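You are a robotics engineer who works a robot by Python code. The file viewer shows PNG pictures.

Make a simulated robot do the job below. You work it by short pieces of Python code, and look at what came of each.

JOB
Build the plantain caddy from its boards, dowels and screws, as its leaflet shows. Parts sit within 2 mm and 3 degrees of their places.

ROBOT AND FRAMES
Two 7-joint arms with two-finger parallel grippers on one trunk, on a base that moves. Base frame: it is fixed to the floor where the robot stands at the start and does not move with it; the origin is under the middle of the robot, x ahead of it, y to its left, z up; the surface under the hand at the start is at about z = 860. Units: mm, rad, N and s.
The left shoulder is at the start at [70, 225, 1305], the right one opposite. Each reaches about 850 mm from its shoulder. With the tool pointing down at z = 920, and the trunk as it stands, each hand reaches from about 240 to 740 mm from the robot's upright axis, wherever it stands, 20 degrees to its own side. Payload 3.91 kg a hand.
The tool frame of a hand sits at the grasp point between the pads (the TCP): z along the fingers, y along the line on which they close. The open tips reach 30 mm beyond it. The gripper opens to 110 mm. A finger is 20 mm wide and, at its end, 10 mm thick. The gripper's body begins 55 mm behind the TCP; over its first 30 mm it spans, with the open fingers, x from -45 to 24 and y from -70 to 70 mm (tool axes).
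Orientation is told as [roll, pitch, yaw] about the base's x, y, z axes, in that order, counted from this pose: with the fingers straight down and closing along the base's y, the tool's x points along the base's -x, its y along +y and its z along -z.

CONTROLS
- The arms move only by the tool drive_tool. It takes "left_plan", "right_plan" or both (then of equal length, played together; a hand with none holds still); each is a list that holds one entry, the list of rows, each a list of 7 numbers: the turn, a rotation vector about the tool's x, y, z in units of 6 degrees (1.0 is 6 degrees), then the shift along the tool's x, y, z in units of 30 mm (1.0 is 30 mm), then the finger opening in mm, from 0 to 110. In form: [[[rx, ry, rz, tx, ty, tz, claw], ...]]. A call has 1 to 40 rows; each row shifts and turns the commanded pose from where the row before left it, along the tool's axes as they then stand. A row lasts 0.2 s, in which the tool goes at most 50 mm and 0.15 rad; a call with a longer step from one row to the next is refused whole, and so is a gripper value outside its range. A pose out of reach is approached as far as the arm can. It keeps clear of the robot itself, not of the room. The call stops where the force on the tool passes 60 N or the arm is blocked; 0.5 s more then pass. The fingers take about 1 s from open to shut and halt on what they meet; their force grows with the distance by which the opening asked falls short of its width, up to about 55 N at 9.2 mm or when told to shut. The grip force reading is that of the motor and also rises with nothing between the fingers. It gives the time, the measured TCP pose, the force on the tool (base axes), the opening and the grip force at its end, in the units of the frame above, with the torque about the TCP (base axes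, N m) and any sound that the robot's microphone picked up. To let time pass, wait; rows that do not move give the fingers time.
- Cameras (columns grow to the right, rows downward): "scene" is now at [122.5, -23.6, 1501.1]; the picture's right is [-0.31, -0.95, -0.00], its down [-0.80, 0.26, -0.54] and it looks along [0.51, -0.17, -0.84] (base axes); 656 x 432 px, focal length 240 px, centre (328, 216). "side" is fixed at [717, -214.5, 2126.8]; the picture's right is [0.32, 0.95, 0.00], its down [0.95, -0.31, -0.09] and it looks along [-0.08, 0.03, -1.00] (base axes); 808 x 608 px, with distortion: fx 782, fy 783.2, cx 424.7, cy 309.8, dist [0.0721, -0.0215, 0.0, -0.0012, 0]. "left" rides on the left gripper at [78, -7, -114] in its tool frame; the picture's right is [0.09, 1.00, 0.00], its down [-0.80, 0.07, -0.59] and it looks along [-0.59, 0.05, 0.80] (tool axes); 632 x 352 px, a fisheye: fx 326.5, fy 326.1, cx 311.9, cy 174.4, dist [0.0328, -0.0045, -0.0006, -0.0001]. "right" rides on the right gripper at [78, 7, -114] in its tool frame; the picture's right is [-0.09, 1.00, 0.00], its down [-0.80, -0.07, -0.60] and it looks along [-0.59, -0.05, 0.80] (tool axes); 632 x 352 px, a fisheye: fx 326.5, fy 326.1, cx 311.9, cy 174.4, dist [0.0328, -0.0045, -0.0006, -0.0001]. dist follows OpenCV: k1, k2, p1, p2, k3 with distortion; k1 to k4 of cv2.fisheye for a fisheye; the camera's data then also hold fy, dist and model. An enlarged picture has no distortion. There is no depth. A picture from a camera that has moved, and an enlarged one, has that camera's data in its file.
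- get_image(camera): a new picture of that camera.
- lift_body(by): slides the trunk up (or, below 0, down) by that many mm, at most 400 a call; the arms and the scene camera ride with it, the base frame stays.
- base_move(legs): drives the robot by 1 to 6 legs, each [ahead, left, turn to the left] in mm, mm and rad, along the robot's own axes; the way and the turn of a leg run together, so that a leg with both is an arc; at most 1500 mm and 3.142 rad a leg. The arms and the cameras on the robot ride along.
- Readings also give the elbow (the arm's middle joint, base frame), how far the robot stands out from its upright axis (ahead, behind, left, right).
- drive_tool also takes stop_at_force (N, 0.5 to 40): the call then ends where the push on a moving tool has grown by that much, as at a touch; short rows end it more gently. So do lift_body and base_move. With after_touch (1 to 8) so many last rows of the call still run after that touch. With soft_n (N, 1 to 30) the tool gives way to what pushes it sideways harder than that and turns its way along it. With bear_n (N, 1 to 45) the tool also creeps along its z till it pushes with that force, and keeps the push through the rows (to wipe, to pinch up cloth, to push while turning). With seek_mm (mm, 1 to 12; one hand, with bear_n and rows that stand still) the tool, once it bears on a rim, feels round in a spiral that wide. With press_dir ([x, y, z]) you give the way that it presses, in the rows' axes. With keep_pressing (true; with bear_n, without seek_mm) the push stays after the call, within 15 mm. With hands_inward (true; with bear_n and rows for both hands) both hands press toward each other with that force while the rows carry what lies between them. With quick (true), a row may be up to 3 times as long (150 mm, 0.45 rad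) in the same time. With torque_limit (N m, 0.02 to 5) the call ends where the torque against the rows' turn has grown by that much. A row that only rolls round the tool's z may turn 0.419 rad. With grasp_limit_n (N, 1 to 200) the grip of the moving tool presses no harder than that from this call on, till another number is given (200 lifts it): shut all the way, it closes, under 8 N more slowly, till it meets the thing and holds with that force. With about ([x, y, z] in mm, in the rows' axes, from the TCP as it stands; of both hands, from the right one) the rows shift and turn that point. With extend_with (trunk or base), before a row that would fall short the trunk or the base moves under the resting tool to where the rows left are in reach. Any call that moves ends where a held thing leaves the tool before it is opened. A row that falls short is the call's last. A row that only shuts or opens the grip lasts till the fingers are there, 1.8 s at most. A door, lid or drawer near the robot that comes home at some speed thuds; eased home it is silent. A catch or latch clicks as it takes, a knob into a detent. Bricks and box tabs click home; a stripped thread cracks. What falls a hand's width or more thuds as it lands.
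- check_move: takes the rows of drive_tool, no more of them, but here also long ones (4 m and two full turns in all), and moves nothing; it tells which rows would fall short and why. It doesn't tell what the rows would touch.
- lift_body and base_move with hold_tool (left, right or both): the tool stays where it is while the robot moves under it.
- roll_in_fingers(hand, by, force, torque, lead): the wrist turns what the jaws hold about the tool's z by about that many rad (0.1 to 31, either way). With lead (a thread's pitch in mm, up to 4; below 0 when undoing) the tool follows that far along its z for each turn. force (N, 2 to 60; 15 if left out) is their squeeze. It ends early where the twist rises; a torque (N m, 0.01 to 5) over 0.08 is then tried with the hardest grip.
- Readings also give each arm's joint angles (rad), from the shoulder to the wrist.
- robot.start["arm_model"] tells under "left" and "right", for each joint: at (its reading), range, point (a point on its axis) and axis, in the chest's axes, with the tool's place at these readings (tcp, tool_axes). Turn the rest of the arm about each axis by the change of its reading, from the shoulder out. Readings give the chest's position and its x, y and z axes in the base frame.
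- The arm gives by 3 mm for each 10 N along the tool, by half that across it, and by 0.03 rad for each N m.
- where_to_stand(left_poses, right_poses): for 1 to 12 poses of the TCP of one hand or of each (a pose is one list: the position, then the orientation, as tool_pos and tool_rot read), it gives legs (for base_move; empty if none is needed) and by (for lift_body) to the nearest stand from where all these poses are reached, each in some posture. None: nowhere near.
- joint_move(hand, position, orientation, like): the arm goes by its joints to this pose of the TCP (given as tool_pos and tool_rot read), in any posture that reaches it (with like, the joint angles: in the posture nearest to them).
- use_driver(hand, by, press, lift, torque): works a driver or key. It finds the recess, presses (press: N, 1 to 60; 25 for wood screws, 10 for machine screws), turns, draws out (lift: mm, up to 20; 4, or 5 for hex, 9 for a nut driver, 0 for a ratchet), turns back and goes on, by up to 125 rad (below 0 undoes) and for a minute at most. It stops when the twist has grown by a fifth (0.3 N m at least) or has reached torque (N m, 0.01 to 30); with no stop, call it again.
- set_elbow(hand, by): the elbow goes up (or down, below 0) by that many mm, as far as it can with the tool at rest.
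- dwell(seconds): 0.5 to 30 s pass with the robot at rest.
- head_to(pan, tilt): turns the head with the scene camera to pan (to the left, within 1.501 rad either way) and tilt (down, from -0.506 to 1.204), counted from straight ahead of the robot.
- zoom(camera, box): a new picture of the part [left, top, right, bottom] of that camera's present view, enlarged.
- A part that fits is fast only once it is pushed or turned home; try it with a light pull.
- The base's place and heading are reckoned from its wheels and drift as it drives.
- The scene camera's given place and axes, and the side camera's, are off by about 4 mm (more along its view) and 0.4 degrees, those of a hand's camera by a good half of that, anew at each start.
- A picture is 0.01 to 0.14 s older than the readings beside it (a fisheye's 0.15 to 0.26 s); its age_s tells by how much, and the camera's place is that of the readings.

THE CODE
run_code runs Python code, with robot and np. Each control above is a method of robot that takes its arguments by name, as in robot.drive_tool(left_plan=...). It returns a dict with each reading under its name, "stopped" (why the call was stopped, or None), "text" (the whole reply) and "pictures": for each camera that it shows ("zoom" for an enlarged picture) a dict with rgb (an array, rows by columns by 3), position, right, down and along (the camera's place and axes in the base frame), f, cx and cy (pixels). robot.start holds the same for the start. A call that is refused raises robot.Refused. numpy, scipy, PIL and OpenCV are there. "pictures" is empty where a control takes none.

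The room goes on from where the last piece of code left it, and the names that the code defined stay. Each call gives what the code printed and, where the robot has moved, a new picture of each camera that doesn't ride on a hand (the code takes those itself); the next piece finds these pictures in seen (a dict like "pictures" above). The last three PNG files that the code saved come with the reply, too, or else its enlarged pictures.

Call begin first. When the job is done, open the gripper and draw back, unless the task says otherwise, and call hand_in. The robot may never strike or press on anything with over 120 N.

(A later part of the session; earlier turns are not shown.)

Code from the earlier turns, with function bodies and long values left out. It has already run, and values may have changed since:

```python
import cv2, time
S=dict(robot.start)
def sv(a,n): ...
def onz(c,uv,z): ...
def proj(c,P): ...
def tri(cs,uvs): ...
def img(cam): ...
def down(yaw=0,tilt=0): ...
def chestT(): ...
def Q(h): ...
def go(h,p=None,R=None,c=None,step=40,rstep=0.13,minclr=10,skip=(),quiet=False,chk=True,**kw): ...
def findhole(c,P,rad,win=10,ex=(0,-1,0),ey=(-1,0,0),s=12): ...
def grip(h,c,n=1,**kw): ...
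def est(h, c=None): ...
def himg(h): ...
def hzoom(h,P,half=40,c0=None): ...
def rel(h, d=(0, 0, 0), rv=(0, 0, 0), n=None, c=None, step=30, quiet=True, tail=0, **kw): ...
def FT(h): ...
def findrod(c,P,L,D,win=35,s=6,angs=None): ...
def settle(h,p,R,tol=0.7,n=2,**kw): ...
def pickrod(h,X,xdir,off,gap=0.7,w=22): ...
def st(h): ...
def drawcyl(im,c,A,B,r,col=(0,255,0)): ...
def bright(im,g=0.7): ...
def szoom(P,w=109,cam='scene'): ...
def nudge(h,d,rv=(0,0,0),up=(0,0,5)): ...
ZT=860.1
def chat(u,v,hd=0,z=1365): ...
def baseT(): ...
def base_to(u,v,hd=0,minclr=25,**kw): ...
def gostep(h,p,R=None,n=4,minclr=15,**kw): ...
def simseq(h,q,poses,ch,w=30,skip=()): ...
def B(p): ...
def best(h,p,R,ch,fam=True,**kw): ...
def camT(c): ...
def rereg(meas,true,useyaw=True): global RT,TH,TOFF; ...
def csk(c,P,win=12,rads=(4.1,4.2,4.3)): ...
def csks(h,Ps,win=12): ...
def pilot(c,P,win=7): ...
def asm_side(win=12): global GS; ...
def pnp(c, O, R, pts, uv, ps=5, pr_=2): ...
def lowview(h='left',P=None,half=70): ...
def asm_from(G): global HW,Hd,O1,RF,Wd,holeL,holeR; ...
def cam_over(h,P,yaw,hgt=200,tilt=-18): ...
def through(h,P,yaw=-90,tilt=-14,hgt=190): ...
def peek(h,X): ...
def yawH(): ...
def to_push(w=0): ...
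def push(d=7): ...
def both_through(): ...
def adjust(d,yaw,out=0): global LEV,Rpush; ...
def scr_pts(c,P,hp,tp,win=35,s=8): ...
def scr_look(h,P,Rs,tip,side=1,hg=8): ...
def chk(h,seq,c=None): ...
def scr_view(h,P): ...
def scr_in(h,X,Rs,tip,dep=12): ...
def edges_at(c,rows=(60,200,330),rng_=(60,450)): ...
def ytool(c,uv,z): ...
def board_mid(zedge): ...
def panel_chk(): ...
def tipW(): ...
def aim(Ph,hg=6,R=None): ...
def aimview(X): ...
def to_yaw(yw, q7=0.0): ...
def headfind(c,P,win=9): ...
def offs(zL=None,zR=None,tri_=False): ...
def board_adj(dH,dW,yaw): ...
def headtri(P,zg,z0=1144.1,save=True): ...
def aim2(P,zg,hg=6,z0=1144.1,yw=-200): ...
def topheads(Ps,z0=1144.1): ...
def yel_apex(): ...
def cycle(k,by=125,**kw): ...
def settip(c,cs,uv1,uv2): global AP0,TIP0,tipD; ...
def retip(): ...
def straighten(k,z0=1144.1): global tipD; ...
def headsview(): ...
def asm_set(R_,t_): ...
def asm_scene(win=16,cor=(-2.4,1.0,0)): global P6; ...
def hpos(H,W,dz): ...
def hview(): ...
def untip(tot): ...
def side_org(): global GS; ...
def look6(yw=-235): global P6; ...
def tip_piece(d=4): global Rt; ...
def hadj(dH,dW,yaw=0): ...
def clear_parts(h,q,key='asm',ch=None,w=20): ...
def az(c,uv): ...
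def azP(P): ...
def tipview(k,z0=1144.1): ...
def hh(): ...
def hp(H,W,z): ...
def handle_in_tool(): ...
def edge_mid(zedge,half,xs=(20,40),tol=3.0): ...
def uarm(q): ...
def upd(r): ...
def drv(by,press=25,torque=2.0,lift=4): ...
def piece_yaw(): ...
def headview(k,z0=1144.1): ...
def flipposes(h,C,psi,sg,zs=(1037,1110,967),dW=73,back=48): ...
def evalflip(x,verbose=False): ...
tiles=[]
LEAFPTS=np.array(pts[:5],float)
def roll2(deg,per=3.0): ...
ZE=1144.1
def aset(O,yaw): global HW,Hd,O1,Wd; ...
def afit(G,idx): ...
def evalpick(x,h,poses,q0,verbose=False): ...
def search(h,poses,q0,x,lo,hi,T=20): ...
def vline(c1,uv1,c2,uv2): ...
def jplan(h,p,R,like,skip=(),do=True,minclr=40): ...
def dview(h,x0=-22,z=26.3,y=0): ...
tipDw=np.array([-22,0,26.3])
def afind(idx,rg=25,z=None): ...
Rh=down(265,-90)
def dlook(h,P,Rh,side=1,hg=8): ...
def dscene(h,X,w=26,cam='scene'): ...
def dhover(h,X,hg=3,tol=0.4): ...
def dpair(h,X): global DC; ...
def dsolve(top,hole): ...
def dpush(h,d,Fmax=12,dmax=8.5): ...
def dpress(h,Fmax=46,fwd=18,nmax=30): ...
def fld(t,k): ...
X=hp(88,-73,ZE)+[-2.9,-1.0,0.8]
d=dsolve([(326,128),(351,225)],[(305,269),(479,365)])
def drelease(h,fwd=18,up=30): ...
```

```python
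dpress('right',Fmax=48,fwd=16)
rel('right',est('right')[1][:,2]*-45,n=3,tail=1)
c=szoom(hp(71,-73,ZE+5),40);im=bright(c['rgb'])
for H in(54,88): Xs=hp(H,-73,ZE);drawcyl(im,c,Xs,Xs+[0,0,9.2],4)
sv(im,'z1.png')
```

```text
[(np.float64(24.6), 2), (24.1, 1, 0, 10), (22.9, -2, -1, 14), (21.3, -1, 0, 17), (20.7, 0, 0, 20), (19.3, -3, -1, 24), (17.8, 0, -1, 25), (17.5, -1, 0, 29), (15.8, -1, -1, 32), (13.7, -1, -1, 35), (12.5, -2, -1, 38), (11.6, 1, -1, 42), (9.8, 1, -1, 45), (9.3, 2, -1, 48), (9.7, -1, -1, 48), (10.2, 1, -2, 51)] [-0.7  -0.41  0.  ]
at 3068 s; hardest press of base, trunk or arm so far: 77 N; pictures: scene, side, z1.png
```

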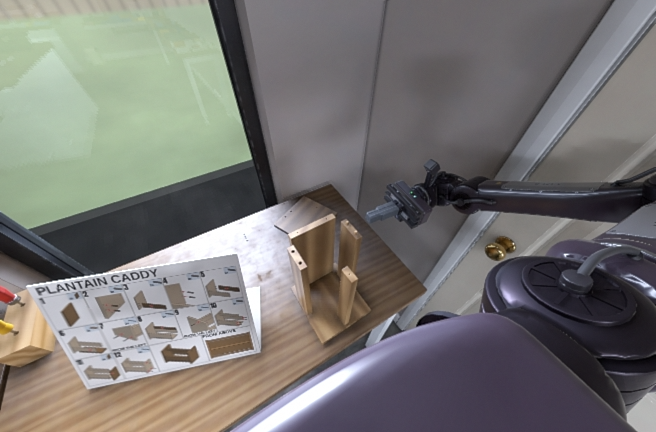

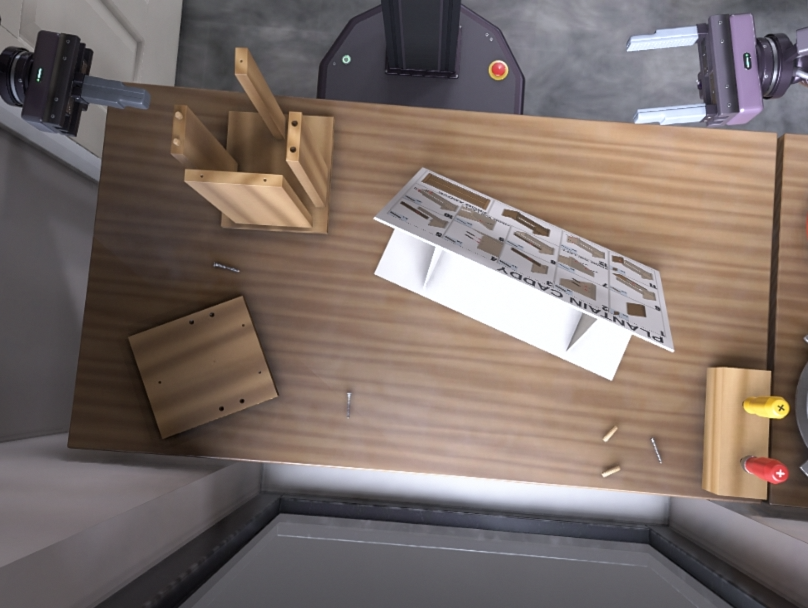

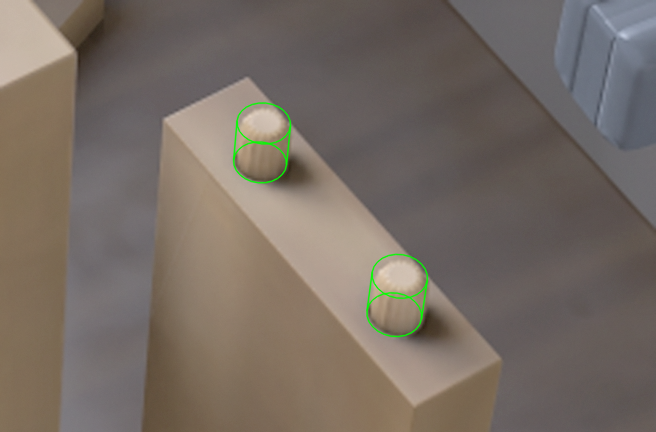

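```python
go('right',B((400,-330,1300)),down(256,-80),c=22)
Pq=[((810,378,891),down(-222),('table',)),((870,382,891),down(-240),('table',)),((832,452,891),down(-190),('table',))]
x=search('left',Pq,[1.5,0.5,-2,1,-1,0.3,-1],[170,280,-15,1330],[100,100,-40,1250],[175,330,20,1434],T=15)
for b in[(60,15,0,1385),(0,-50,0,1385),(40,-60,-10,1385),(-20,-40,-10,1385)]:
    ch=chat(*b)
    for yw in(-270,-250,-230):
        R=down(yw,-90);P=hp(71,73,ZE+5)
        print(np.round(b),yw,best('left',P-R@tipDw-[0,0,18],R,ch,skip=('asm',)))
sv(szoom([830,400,860],120,'side')['rgb'],'a.png')
```

```text
r p=[ 461.6 -316.2 1299.8] z=[ 0.24  0.96 -0.17] x=[0.04 0.17 0.98] F=[-0.7  0.6  1. ] M=[0.02 0.02 0.01] w=21.8 g=0.1 q=[ 1.23  1.89 -1.41  1.95 -0.21  1.22 -1.94] clr=(77, 'wall', 'upper')
[ 172.  140.  -35. 1397.] (4, (4, 'backL', 'cam', 2), np.float64(0.45), np.float64(0.0))
left 0 [ 1.27  1.21 -2.11  1.17 -0.77  0.19 -1.62] (41, 'leafrib', 'body') 0.0
left 1 [ 1.2   1.01 -2.08  0.77 -0.81  0.4  -2.03] (34, 'backL', 'body') 0.0
left 2 [ 1.01  1.22 -1.79  0.9  -0.85  0.28 -1.33] (4, 'backL', 'cam') 0.0
[  60   15    0 1385] -270 (np.float64(0.63), array([ 0.69,  0.69, -1.24,  1.89, -0.27,  0.39, -2.34]), (19, 'leaf', 'body'))
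[  60   15    0 1385] -250 (np.float64(0.45), array([ 1.18,  0.67, -2.05,  2.06,  0.58, -0.06, -2.17]), (55, 'leaf', 'body'))
[  60   15    0 1385] -230 (np.float64(0.39), array([ 0.81,  0.58, -1.88,  2.12,  0.83, -0.36, -2.58]), (91, 'leaf', 'body'))
[   0  -50    0 1385] -270 (np.float64(0.76), array([ 1.17,  0.81, -1.78,  1.76,  0.17,  0.63, -2.02]), (19, 'leaf', 'body'))
[   0  -50    0 1385] -250 (np.float64(0.53), array([ 0.85,  0.9 , -1.53,  1.99,  0.2 ,  0.2 , -2.19]), (55, 'leaf', 'body'))
[   0  -50    0 1385] -230 (np.float64(0.41), array([ 0.86,  0.82, -1.76,  2.11,  0.63, -0.21, -2.36]), (91, 'leaf', 'body'))
[  40  -60  -10 1385] -270 (np.float64(0.51), array([ 0.11,  0.89, -0.51,  2.01, -0.57,  0.51, -2.47]), (19, 'leaf', 'body'))
[  40  -60  -10 1385] -250 (np.float64(0.29), array([ 0.42,  1.18, -1.24,  2.22,  0.27,  0.19, -2.34]), (55, 'leaf', 'body'))
[  40  -60  -10 1385] -230 (np.float64(0.19), array([ 0.02,  0.98, -1.06,  2.32,  0.5 , -0.1 , -2.68]), (91, 'leaf', 'body'))
[ -20  -40  -10 1385] -270 (np.float64(0.69), array([ 1.16,  1.  , -1.8 ,  1.82,  0.27,  0.6 , -2.  ]), (19, 'leaf', 'body'))
[ -20  -40  -10 1385] -250 (np.float64(0.48), array([ 0.96,  1.06, -1.72,  2.04,  0.41,  0.17, -2.13]), (55, 'leaf', 'body'))
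[ -20  -40  -10 1385] -230 (np.float64(0.36), array([ 0.81,  0.96, -1.73,  2.15,  0.73, -0.23, -2.37]), (91, 'leaf', 'body'))
at 3070 s; hardest press of base, trunk or arm so far: 77 N; pictures: scene, side, a.png
```

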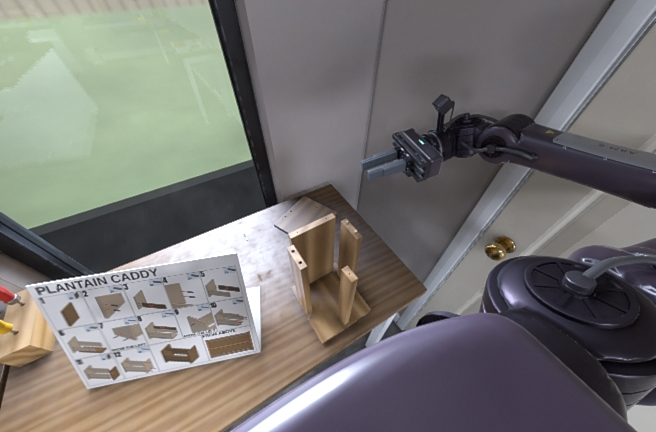

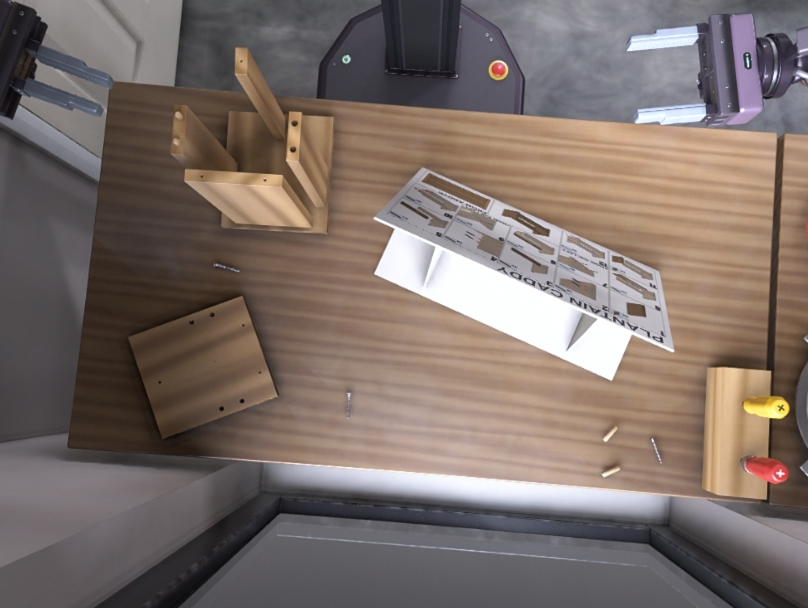

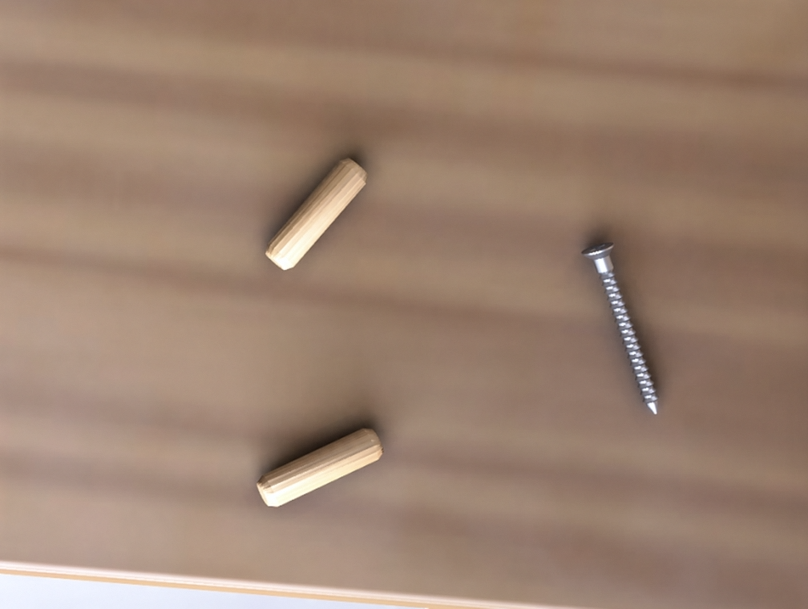

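```python
c=szoom([830,400,860],120,'side');print(onz(c,[(277,260),(358,168),(262,494),(380,441),(598,250),(656,413)],ZT+4))
go('left',B((440,270,1290)),down(-255,-75),c=22)
base_to(168,160,-30)
print(st('left'));print(st('right'))
seq=[(np.array([760,230,1230.]),down(-240,-45)),(np.array([800,330,1120.]),down(-225,-5)),(np.array([810,375,1020.]),down(-222)),(np.array([806,380,935.]),down(-222))]
print(chk('left',seq),simseq('left',Q('left'),seq,chestT(),22))
upd(robot.head_to(pan=0.6,tilt=0.75))
sv(img('left')['rgb'],'a.png')
```

```text
[[821.55 368.27 864.1 ]
 [798.72 386.21 864.1 ]
 [876.09 367.58 864.1 ]
 [861.84 394.59 864.1 ]
 [813.79 443.6  864.1 ]
 [850.7  458.97 864.1 ]]
l p=[ 494.7  282.6 1290. ] z=[ 0.25 -0.93 -0.26] x=[ 0.06 -0.25  0.97] F=[-0.3 -0.6 -1. ] M=[ 0.01 -0.03 -0.01] w=22.3 g=0.2 q=[ 1.55  1.71 -1.59  2.   -0.46  0.98 -2.  ] clr=(187, 'leaf', 'fing')
base [169.7 162.  -29.6] (78, 'wall', 'upper', 'right') None
l p=[ 681.7  182.3 1290.4] z=[-0.25 -0.93 -0.25] x=[-0.07 -0.24  0.97] F=[-0.4  0.  -0.1] M=[0.01 0.01 0.  ] w=22.3 g=0.0 q=[ 1.55  1.71 -1.59  2.   -0.46  0.98 -2.  ] clr=(140, 'leaf', 'blk')
r p=[ 354.5 -321.  1300.3] z=[ 0.68  0.71 -0.17] x=[0.12 0.12 0.98] F=[-0.2  0.5 -0.3] M=[ 0.01  0.02 -0.03] w=21.8 g=0.1 q=[ 1.23  1.89 -1.41  1.96 -0.21  1.22 -1.94] clr=(136, 'asm', 'fing')
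(20, 'every row is in reach') (array([ 1.32,  1.15, -1.88,  1.23, -1.03,  0.07, -1.68]), np.float64(0.0), (38, 'leafrib', 'body'), np.float64(0.03))
at 3076 s; hardest press of base, trunk or arm so far: 77 N; pictures: scene, side, a.png
```

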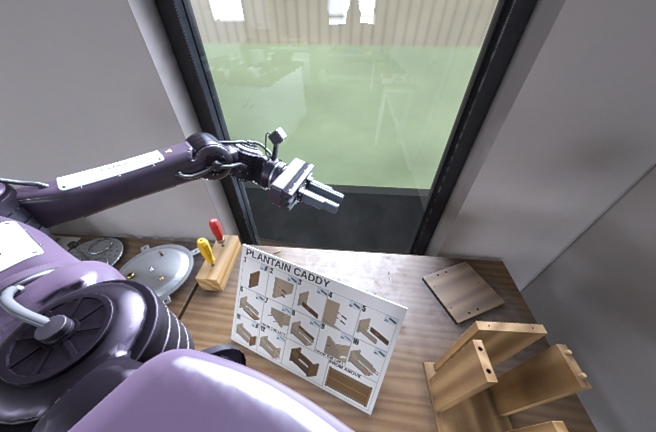

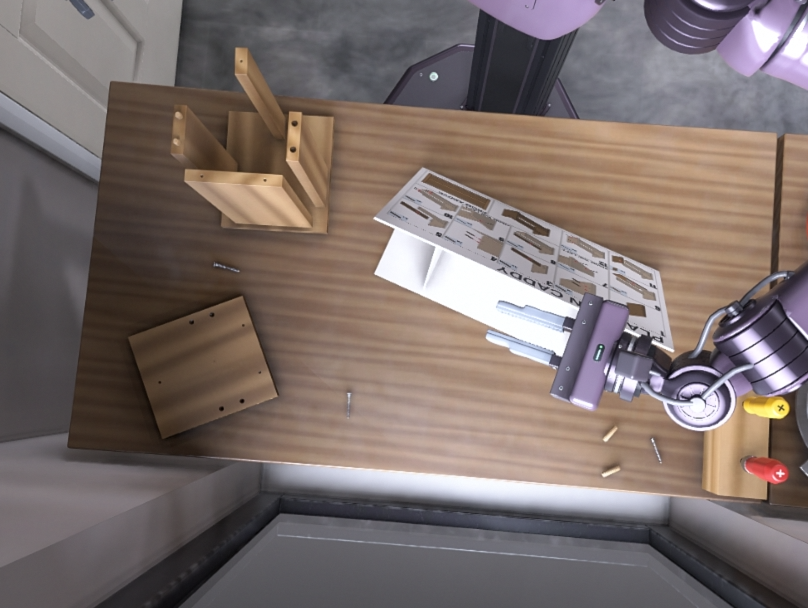

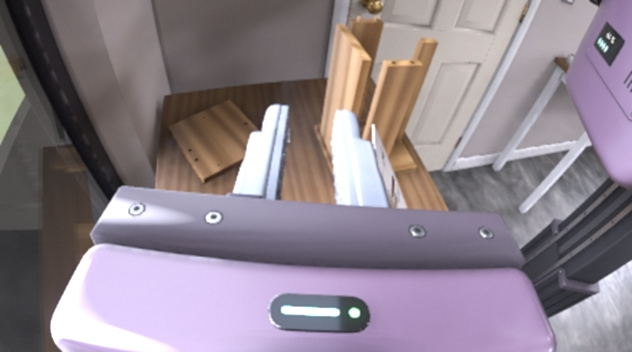

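```python
def leafcheck(idx=(0,1,2,3)):
    global tiles
    tiles=[]
    for P in LEAFPTS[list(idx)]:
        cz=szoom(P,40);i=cz['rgb'].copy();cv2.drawMarker(i,tuple(np.int32(proj(cz,P))),(255,0,0),markerSize=30);tiles.append((cz,i))
    sv(np.vstack([np.hstack([tiles[0][1],tiles[1][1]]),np.hstack([tiles[2][1],tiles[3][1]])]),'z1.png')
leafcheck()
for p,R in seq[:2]: gostep('left',p,R,n=1,minclr=25)
sv(img('left')['rgb'],'z2.png')
```

```text
l p=[ 762.1  229.3 1229.5] z=[ 0.35 -0.61 -0.71] x=[ 0.35 -0.61  0.71] F=[-0.  -0.4  0.9] M=[ 0.01  0.01 -0.02] w=22.3 g=0.1 q=[ 1.51  1.72 -1.41  2.11 -0.87  0.15 -1.63] clr=(126, 'leaf', 'blk')
l p=[ 797.2  330.4 1120.4] z=[ 0.06 -0.06 -1.  ] x=[ 0.71 -0.7   0.09] F=[ 0.7  0.3 -0.4] M=[ 0.02 -0.01  0.  ] w=22.3 g=0.0 q=[ 1.54  1.33 -1.55  1.58 -1.47 -0.01 -1.59] clr=(87, 'leaf', 'blk')
at 3080 s; hardest press of base, trunk or arm so far: 77 N; pictures: scene, side, z1.png, z2.png
```

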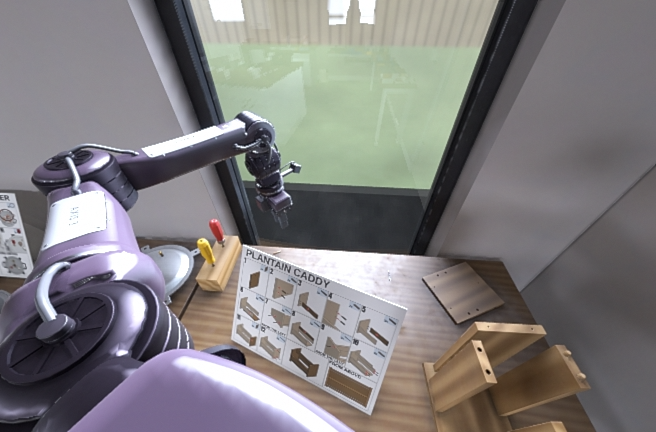

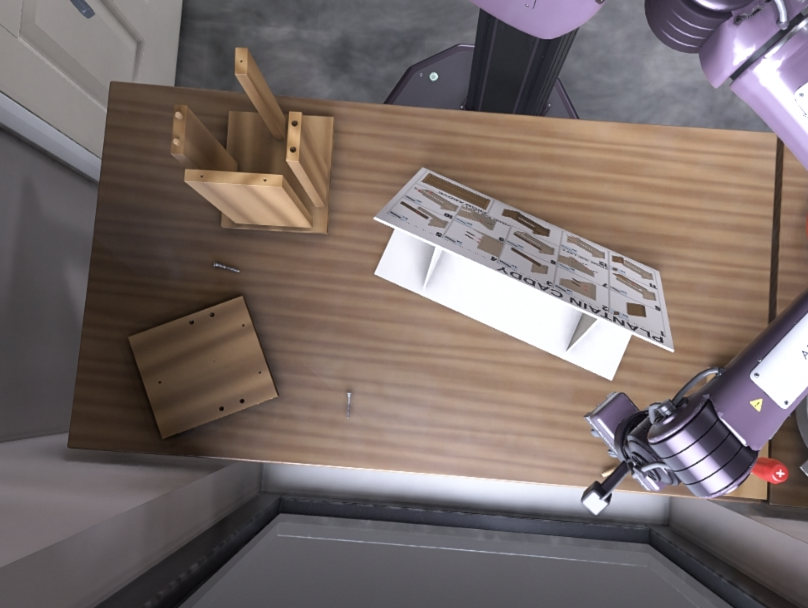

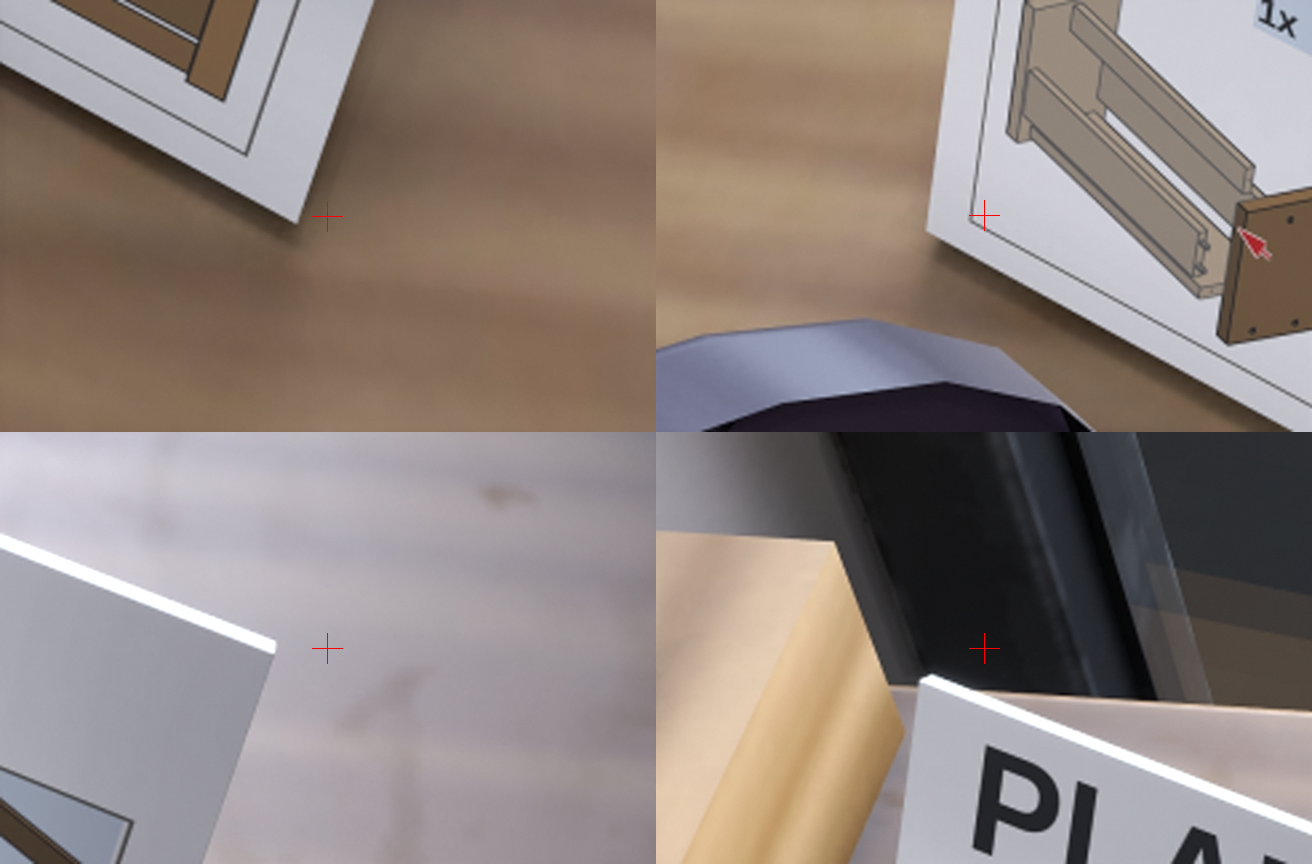

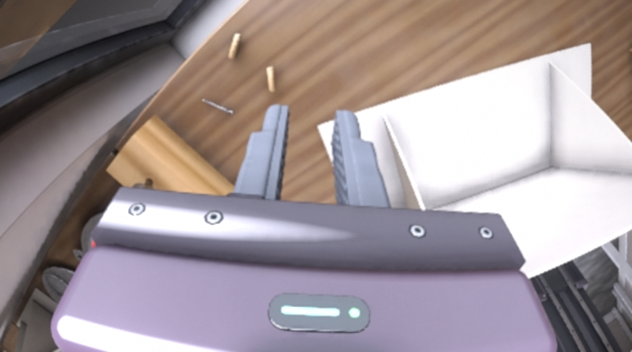

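```python
c=himg('left');Pd=onz(c,[(270,79),(235,45),(218,106)],ZT+4);print(Pd)
gostep('left',[Pd[0][0]-4,Pd[0][1]+3,1020],down(-218),n=1,minclr=25)
gostep('left',[Pd[0][0]-4,Pd[0][1]+3,935],down(-218),n=2,minclr=25)
Pz=[*Pd[0][:2],ZT+4];c=hzoom('left',Pz,55);X,d,im=findrod(c,Pz,30,8);d=d*np.sign(d@down(-218)[:,0]);print(X,d,np.rad2deg(np.arctan2(d[1],d[0])));sv(im,'z1.png')
```

```text
[[803.05 387.74 864.1 ]
 [861.34 390.58 864.1 ]
 [821.25 460.83 864.1 ]]
l p=[ 801.9  389.4 1019.6] z=[ 0. -0. -1.] x=[ 0.78 -0.62  0.  ] F=[-0.   0.3 -1.1] M=[ 0.03 -0.01 -0.01] w=22.3 g=0.0 q=[ 1.41  1.32 -1.71  1.4  -1.27  0.01 -1.64] clr=(55, 'leaf', 'body')
l p=[799.  390.9 933.2] z=[-0. -0. -1.] x=[ 0.79 -0.61 -0.  ] F=[0.2 0.4 0.3] M=[0.   0.02 0.03] w=22.3 g=0.1 q=[ 1.23  1.2  -1.77  1.26 -1.04  0.04 -1.64] clr=(35, 'leafrib', 'body')
[803.06 386.91 864.1 ] [ 0.8  -0.59 -0.  ] -36.50000000001848
at 3084 s; hardest press of base, trunk or arm so far: 77 N; pictures: scene, side, z1.png
```

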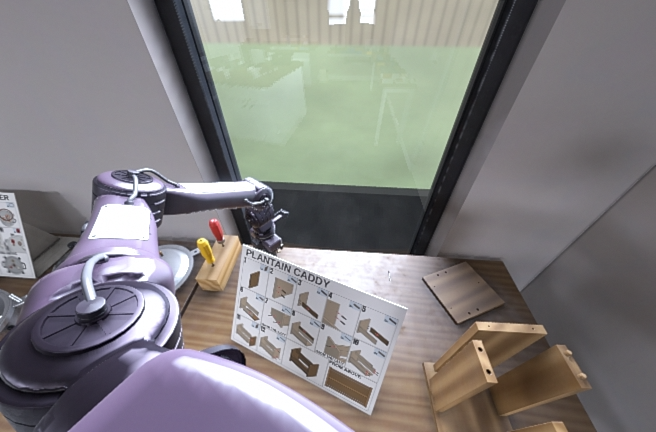

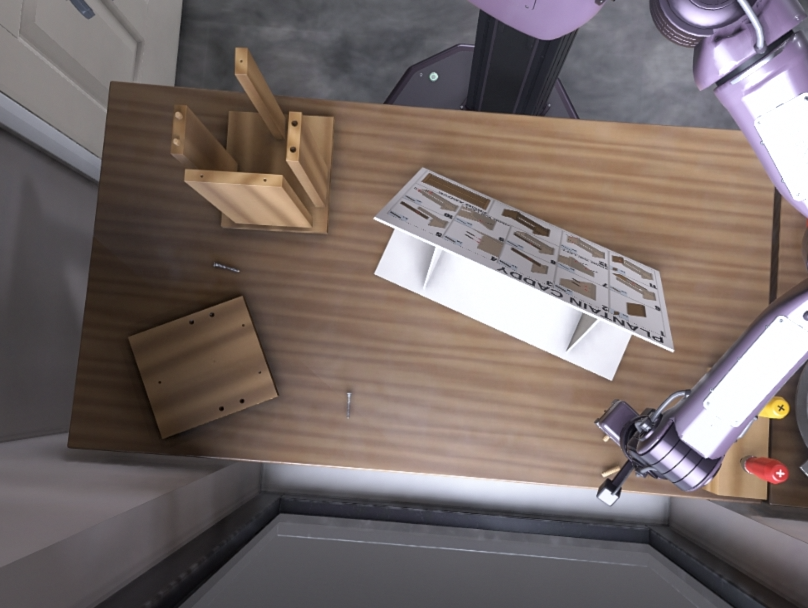

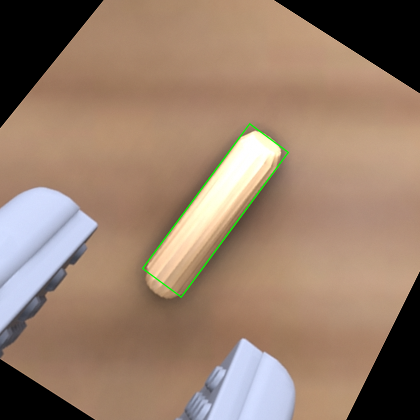

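```python
pickrod('left',X-0.7*d,d,7.0,gap=0.5,w=20)
ca=dview('left')
assert 5.5<S['left_gripper_width']<7
LUP=[(np.array([812,385,1020.]),down(-222)),(np.array([800,335,1120.]),down(-228,-10)),(np.array([760,235,1230.]),down(-240,-45)),(np.array([685,185,1290.]),down(-280,-78))]
for p,R in LUP: gostep('left',p,R,n=1,minclr=25)
base_to(10,-20,0)
upd(robot.head_to(pan=-0.3,tilt=0.8))
afind([0,1,3,5,6])
```

```text
touch [808.17 383.   889.52] True
grip 5.9 54.9 [0.35 0.02 0.21]
l p=[808.6 383.7 931.3] z=[ 0.  0. -1.] x=[ 0.81 -0.59 -0.  ] F=[-0.5  1.4  0.8] M=[-0.02 -0.02  0.02] w=5.9 g=55.1 q=[ 1.25  1.16 -1.79  1.21 -1.03  0.06 -1.61] clr=(43, 'leafrib', 'body')
l p=[ 813.2  383.7 1019.4] z=[-0.01  0.   -1.  ] x=[ 0.74 -0.67 -0.  ] F=[ 0.4 -0.  -0.7] M=[-0.    0.03 -0.01] w=5.9 g=55.2 q=[ 1.42  1.26 -1.73  1.33 -1.27  0.03 -1.71] clr=(58, 'backL', 'body')
l p=[ 800.5  335.8 1119.2] z=[ 0.12 -0.13 -0.98] x=[ 0.65 -0.74  0.17] F=[-0.5  1.2  0.1] M=[-0.03  0.01  0.01] w=5.9 g=54.5 q=[ 1.55  1.42 -1.57  1.65 -1.37  0.01 -1.67] clr=(80, 'leaf', 'blk')
l p=[ 757.8  234.6 1229.8] z=[ 0.36 -0.61 -0.7 ] x=[ 0.35 -0.61  0.71] F=[-0.6 -0.4  0.9] M=[-0.02 -0.01 -0.05] w=5.9 g=54.6 q=[ 1.62  1.74 -1.5   2.12 -0.89  0.15 -1.64] clr=(124, 'leaf', 'blk')
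l p=[ 684.8  185.2 1291.2] z=[-0.17 -0.96 -0.21] x=[-0.04 -0.2   0.98] F=[ 0.4 -0.7  0.4] M=[-0.    0.01  0.01] w=5.9 g=54.4 q=[ 1.58  1.77 -1.67  2.04 -0.33  0.92 -1.93] clr=(135, 'leaf', 'blk')
base [  9.4 -18.7  -0.6] (46, 'wall', 'upper', 'right') None
shift [-1. -5.  0.] -0.5 [(np.float64(1.65), np.float64(0.18)), (np.float64(1.71), np.float64(0.13)), (np.float64(4.11), np.float64(0.04)), (np.float64(4.12), np.float64(0.03)), (np.float64(1.68), np.float64(0.13))]
O [ 522.28 -189.97 1144.1 ] yaw 0.99 resid(H,W) [[0.32, 0.17], [-0.38, 0.15], [-0.09, -0.07], [-0.02, -0.07], [0.17, -0.19]]
at 3100 s; hardest press of base, trunk or arm so far: 77 N; pictures: scene, side, z1.png, z0.png
```

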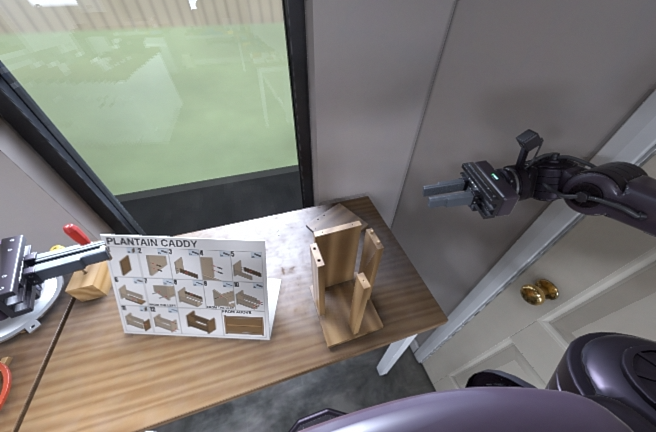

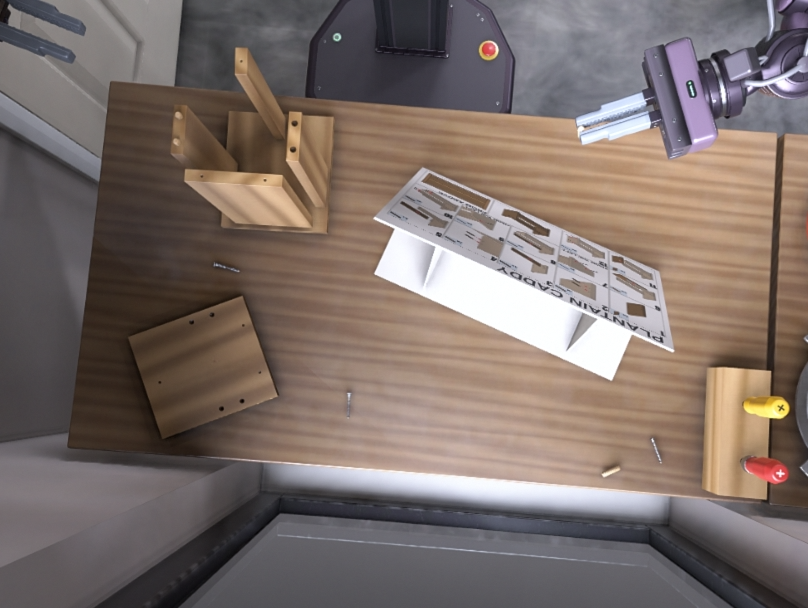

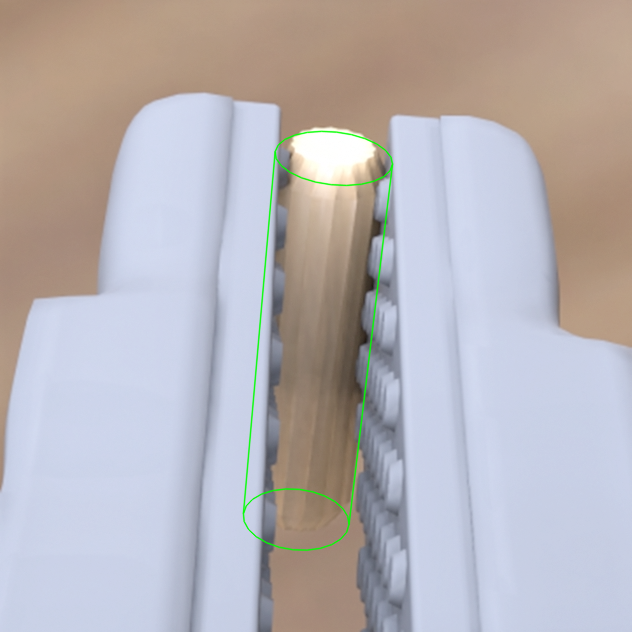

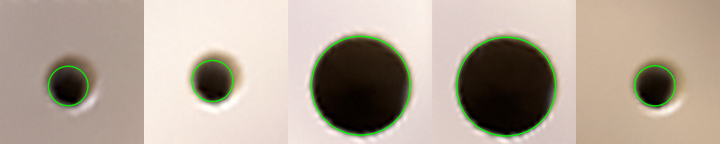

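```python
def holetri(P,rad=4):
    cs=[szoom(P,40),szoom(P,40,'side')];Xs=[findhole(c,P,rad,12 if i else 6) for i,c in enumerate(cs)];print([(np.round(x[0],1),round(x[1],2),round(x[2],2)) for x in Xs])
    Hh,e=tri(cs,[proj(c,x[0]) for c,x in zip(cs,Xs)]);print('tri',Hh,e);return Hh
def dsolve2(top,Hh):
    cs,T,Re=DC;A,e1=tri(cs,top);d=Hh-(A-30*Re[:,0]);print('hole-tip',d,e1);return d
HT=holetri(hp(54,73,ZE))
RhL=down(-245,-90);X=hp(54,73,ZE)+[-2.5,0,0.8]
go('left',[440,-20,1260],RhL)
go('left',X+[0,0,30]-RhL@tipDw,RhL,minclr=0);settle('left',X+[0,0,20]-RhL@tipDw,RhL)
dhover('left',X,hg=4);dpair('left',X)
```

```text
[(array([ 467.1, -118. , 1144.1]), np.float64(4.12), np.float64(0.04)), (array([ 466.7, -112.4, 1144.1]), np.float64(4.04), np.float64(0.02))]
tri [ 466.62 -115.21 1144.17] [2.73 2.73]
l p=[ 440.5  -20.7 1260.5] z=[ 0.42 -0.91 -0.  ] x=[-0. -0.  1.] F=[-0.6  0.7  0.2] M=[-0.01 -0.05 -0.01] w=5.9 g=55.0 q=[ 1.35  1.16 -1.85  2.31  0.3   0.02 -1.96] clr=(113, 'asm', 'fing')
l p=[ 453.5  -94.5 1197.8] z=[ 0.42 -0.91  0.  ] x=[0. 0. 1.] F=[-1.2  0.1  0.7] M=[ 0.02 -0.   -0.01] w=5.9 g=55.1 q=[ 1.23  0.81 -1.9   2.09  0.45 -0.08 -2.06] clr=(36, 'asm', 'fing')
err [-0.07 -1.25 -4.75]
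T [ 464.6  -116.66 1149.65]
at 3112 s; hardest press of base, trunk or arm so far: 77 N; pictures: scene, side, z1.png, z2.png
```

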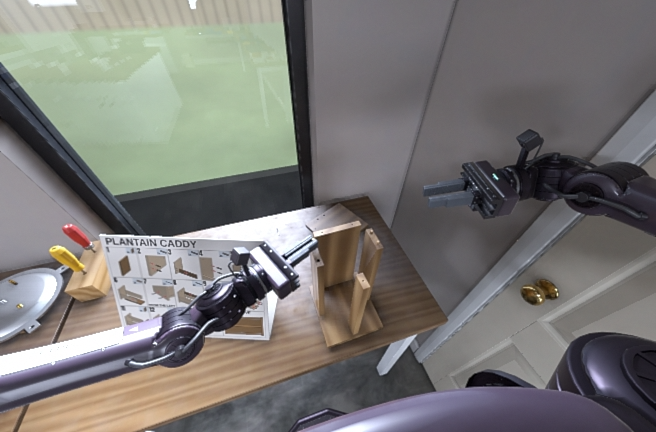

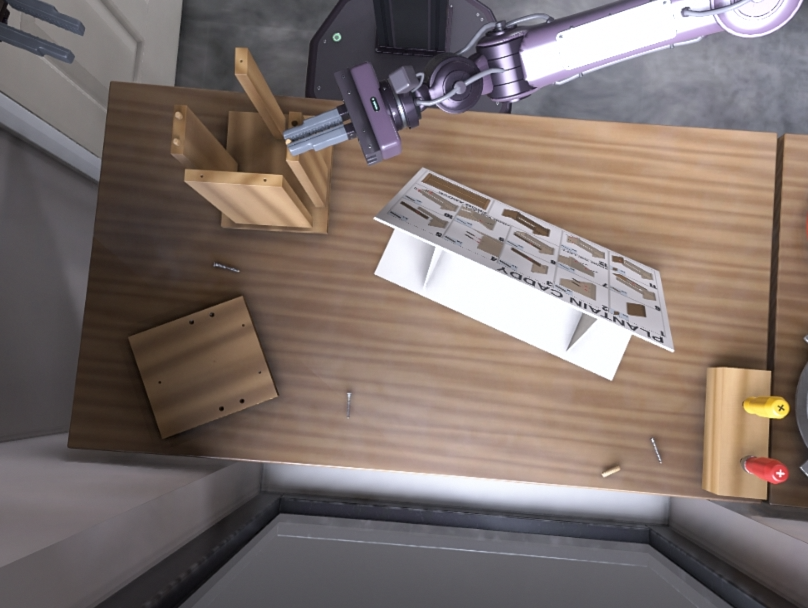

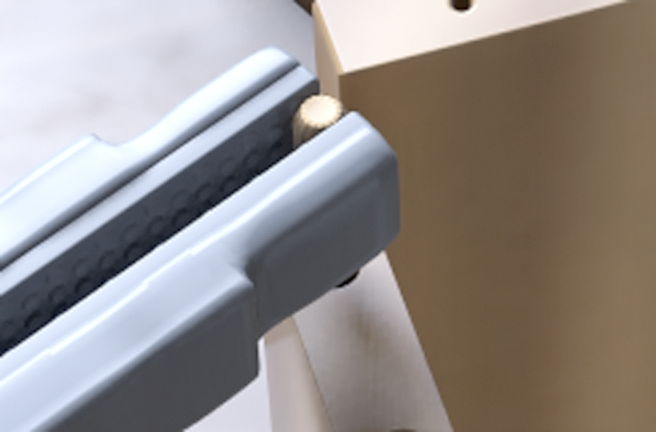

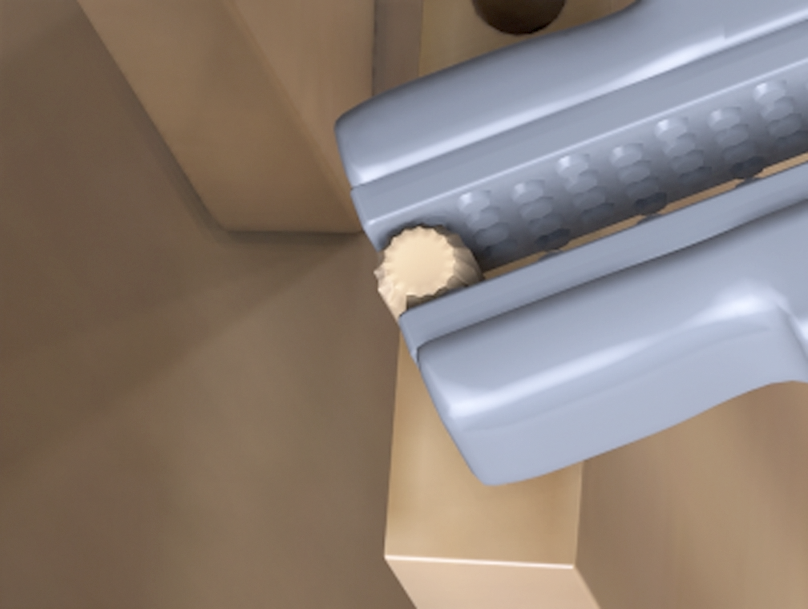

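```python
d=dsolve2([(320,109),(421,261)],HT)
if np.hypot(*d[:2])>0.5:
    nudge('left',[d[0],d[1],0],up=(0,0,4));rel('left',tail=2)
dpair('left',X)
```

```text
hole-tip [-0.38 -0.31 -5.78] [2.88 2.88]
T [ 464.6  -116.66 1149.65]
at 3112 s; hardest press of base, trunk or arm so far: 77 N; pictures: z1.png, z2.png
```

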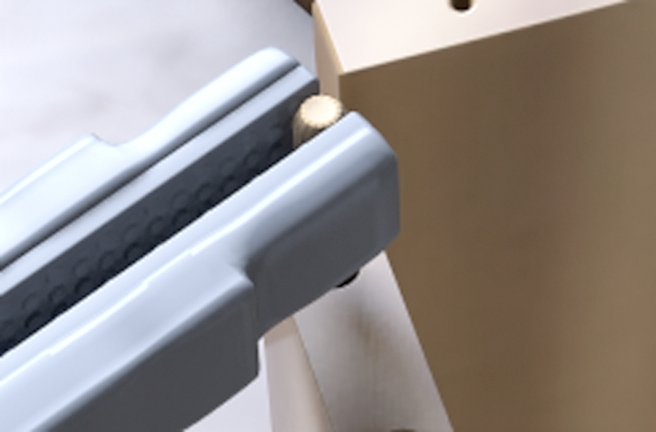

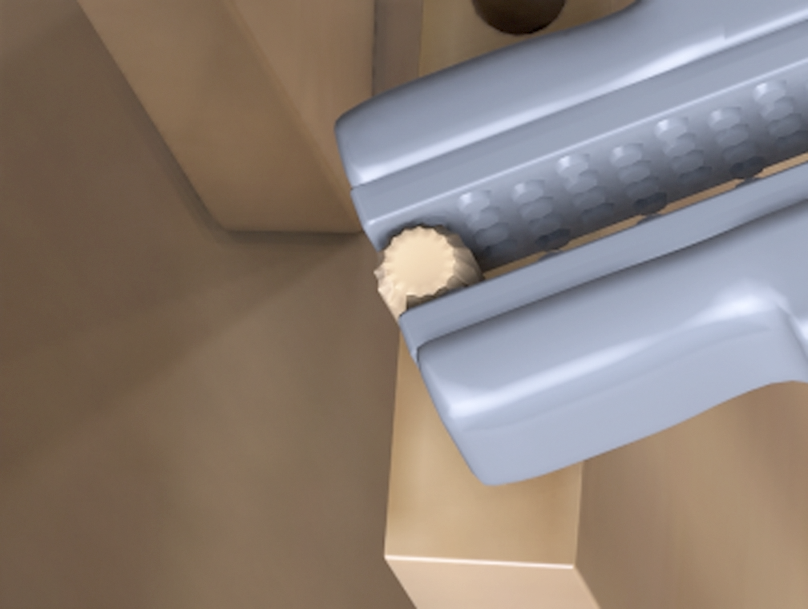

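```python
dep=dpush('left',d,Fmax=11.5,dmax=7.5)
c=hzoom('right',X+[0,0,10],24);sv(bright(c['rgb']),'z3.png')
dpair('left',X)
```

```text
-4.0 [-0.11 -0.13 -0.16]
-3.0 [ 0.44 -0.25 -0.27]
-1.4 [ 0.36  0.08 -0.02]
-1.2 [-0.17  0.07  0.22]
0.8 [ 0.26 -0.25 -0.25]
2.4 [0.4  0.09 0.37]
3.5 [ 1.63 -0.26  2.52]
3.7 [ 2.02 -0.28  2.6 ]
5.8 [0.27 0.47 3.31]
5.2 [-0.42  1.41  4.69]
6.6 [0.04 0.79 6.33]
8.4 [-0.    1.59  4.34]
T [ 464.37 -118.37 1135.59]
at 3124 s; hardest press of base, trunk or arm so far: 77 N; pictures: scene, side, z3.png, z1.png, z2.png
```

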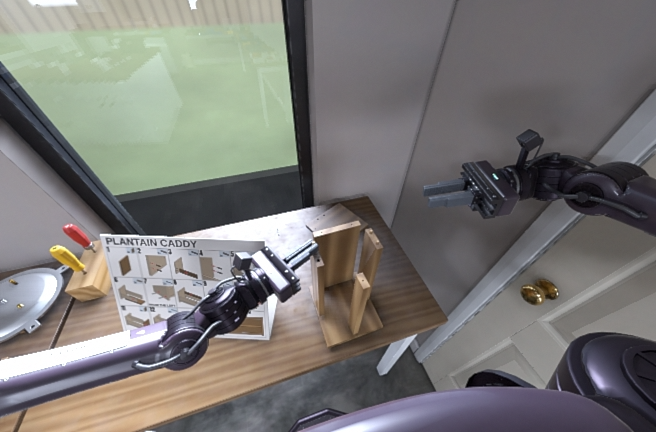

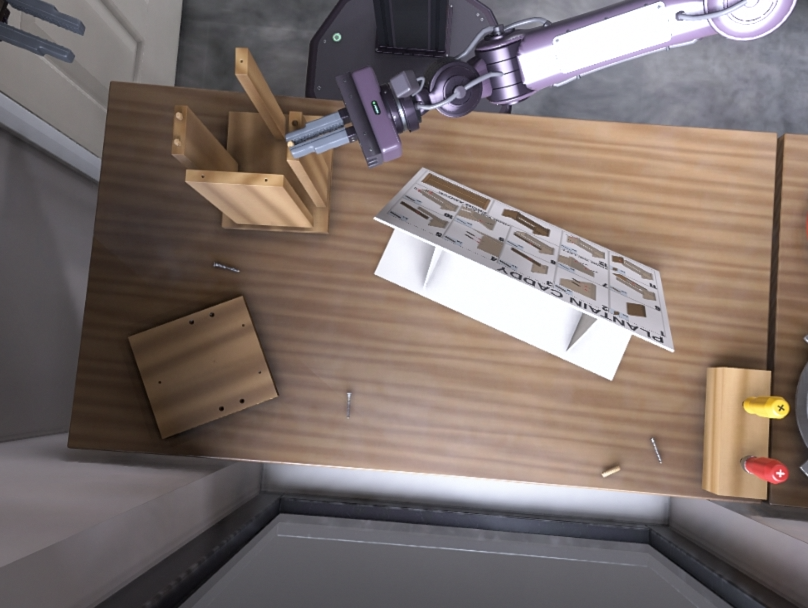

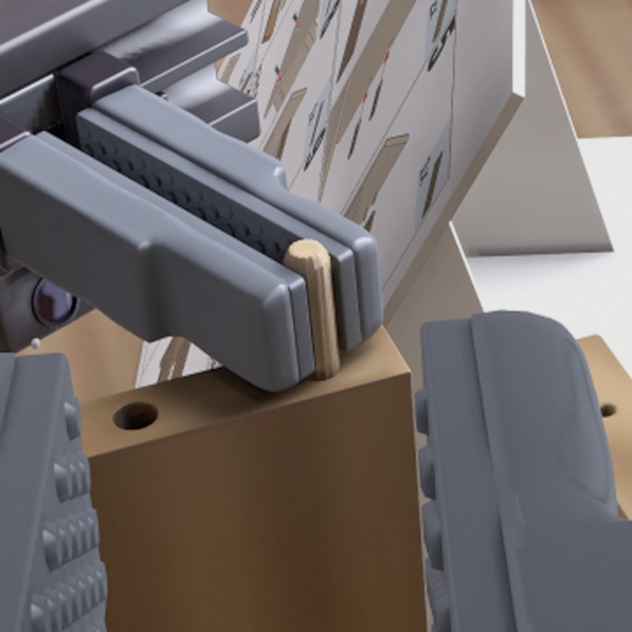

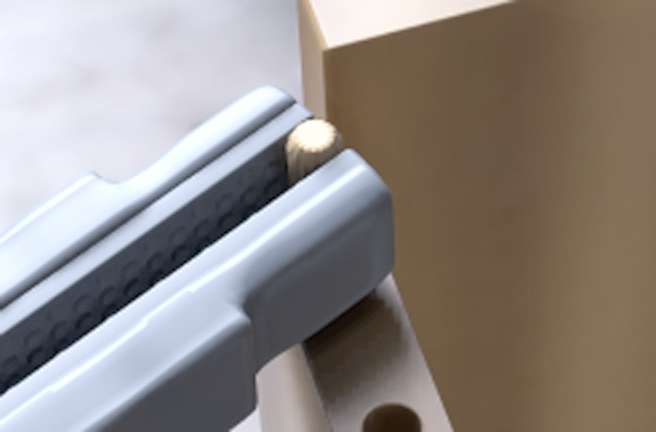

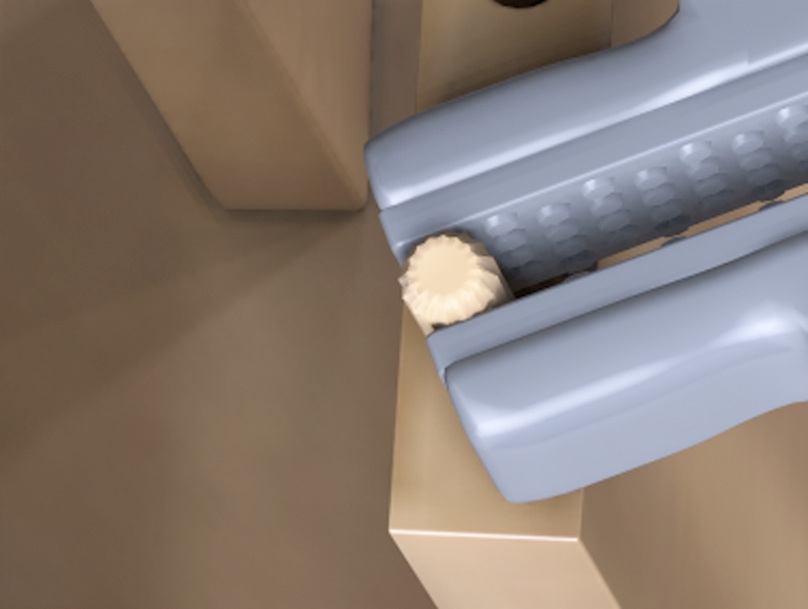

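```python
h='left'
F=FT(h);rel(h,np.r_[F[:2]/7,F[2]/3.5],n=1,tail=3)
grip(h,14);grip(h,14)
c=hzoom('right',X+[0,0,10],24);sv(bright(c['rgb']),'z3.png')
rel(h,est(h)[1][:,2]*9+[0,0,8],n=4,tail=2)
grip(h,0);grip(h,0,n=2);print(st(h))
z0=est(h)[0][2]
for i in range(9):
    F=FT(h);cor=np.r_[np.clip(F[:2]/8,-.4,.4),0]*(np.abs(F)>1.3)
    rel(h,cor+[0,0,-1.4],n=1,tail=3);F=FT(h);dz=z0-est(h)[0][2];print(round(dz,1),F)
    if F[2]>19 or dz>7.5: break
c=hzoom('right',X+[0,0,10],24);sv(bright(c['rgb']),'z4.png')
```

```text
l p=[ 458.2 -100.6 1166.1] z=[ 0.42 -0.91  0.  ] x=[-0.01 -0.    1.  ] F=[-0.4 -0.3 -0.3] M=[-0.02  0.04 -0.02] w=6.0 g=54.7 q=[ 1.16  0.76 -1.92  2.    0.5  -0.04 -2.1 ] clr=(3, 'asm', 'fing')
0.1 [-0.71  0.87  1.64]
0.6 [0.22 1.25 4.22]
2.6 [0.23 0.43 6.03]
4.0 [ 0.1  -0.15  5.31]
3.4 [ 0.5  -0.21  6.93]
5.5 [-0.29  0.26  6.05]
6.6 [0.31 0.54 6.19]
7.2 [ 0.15 -0.14  6.17]
8.1 [0.8  0.38 5.67]
at 3137 s; hardest press of base, trunk or arm so far: 77 N; pictures: scene, side, z3.png, z4.png
```

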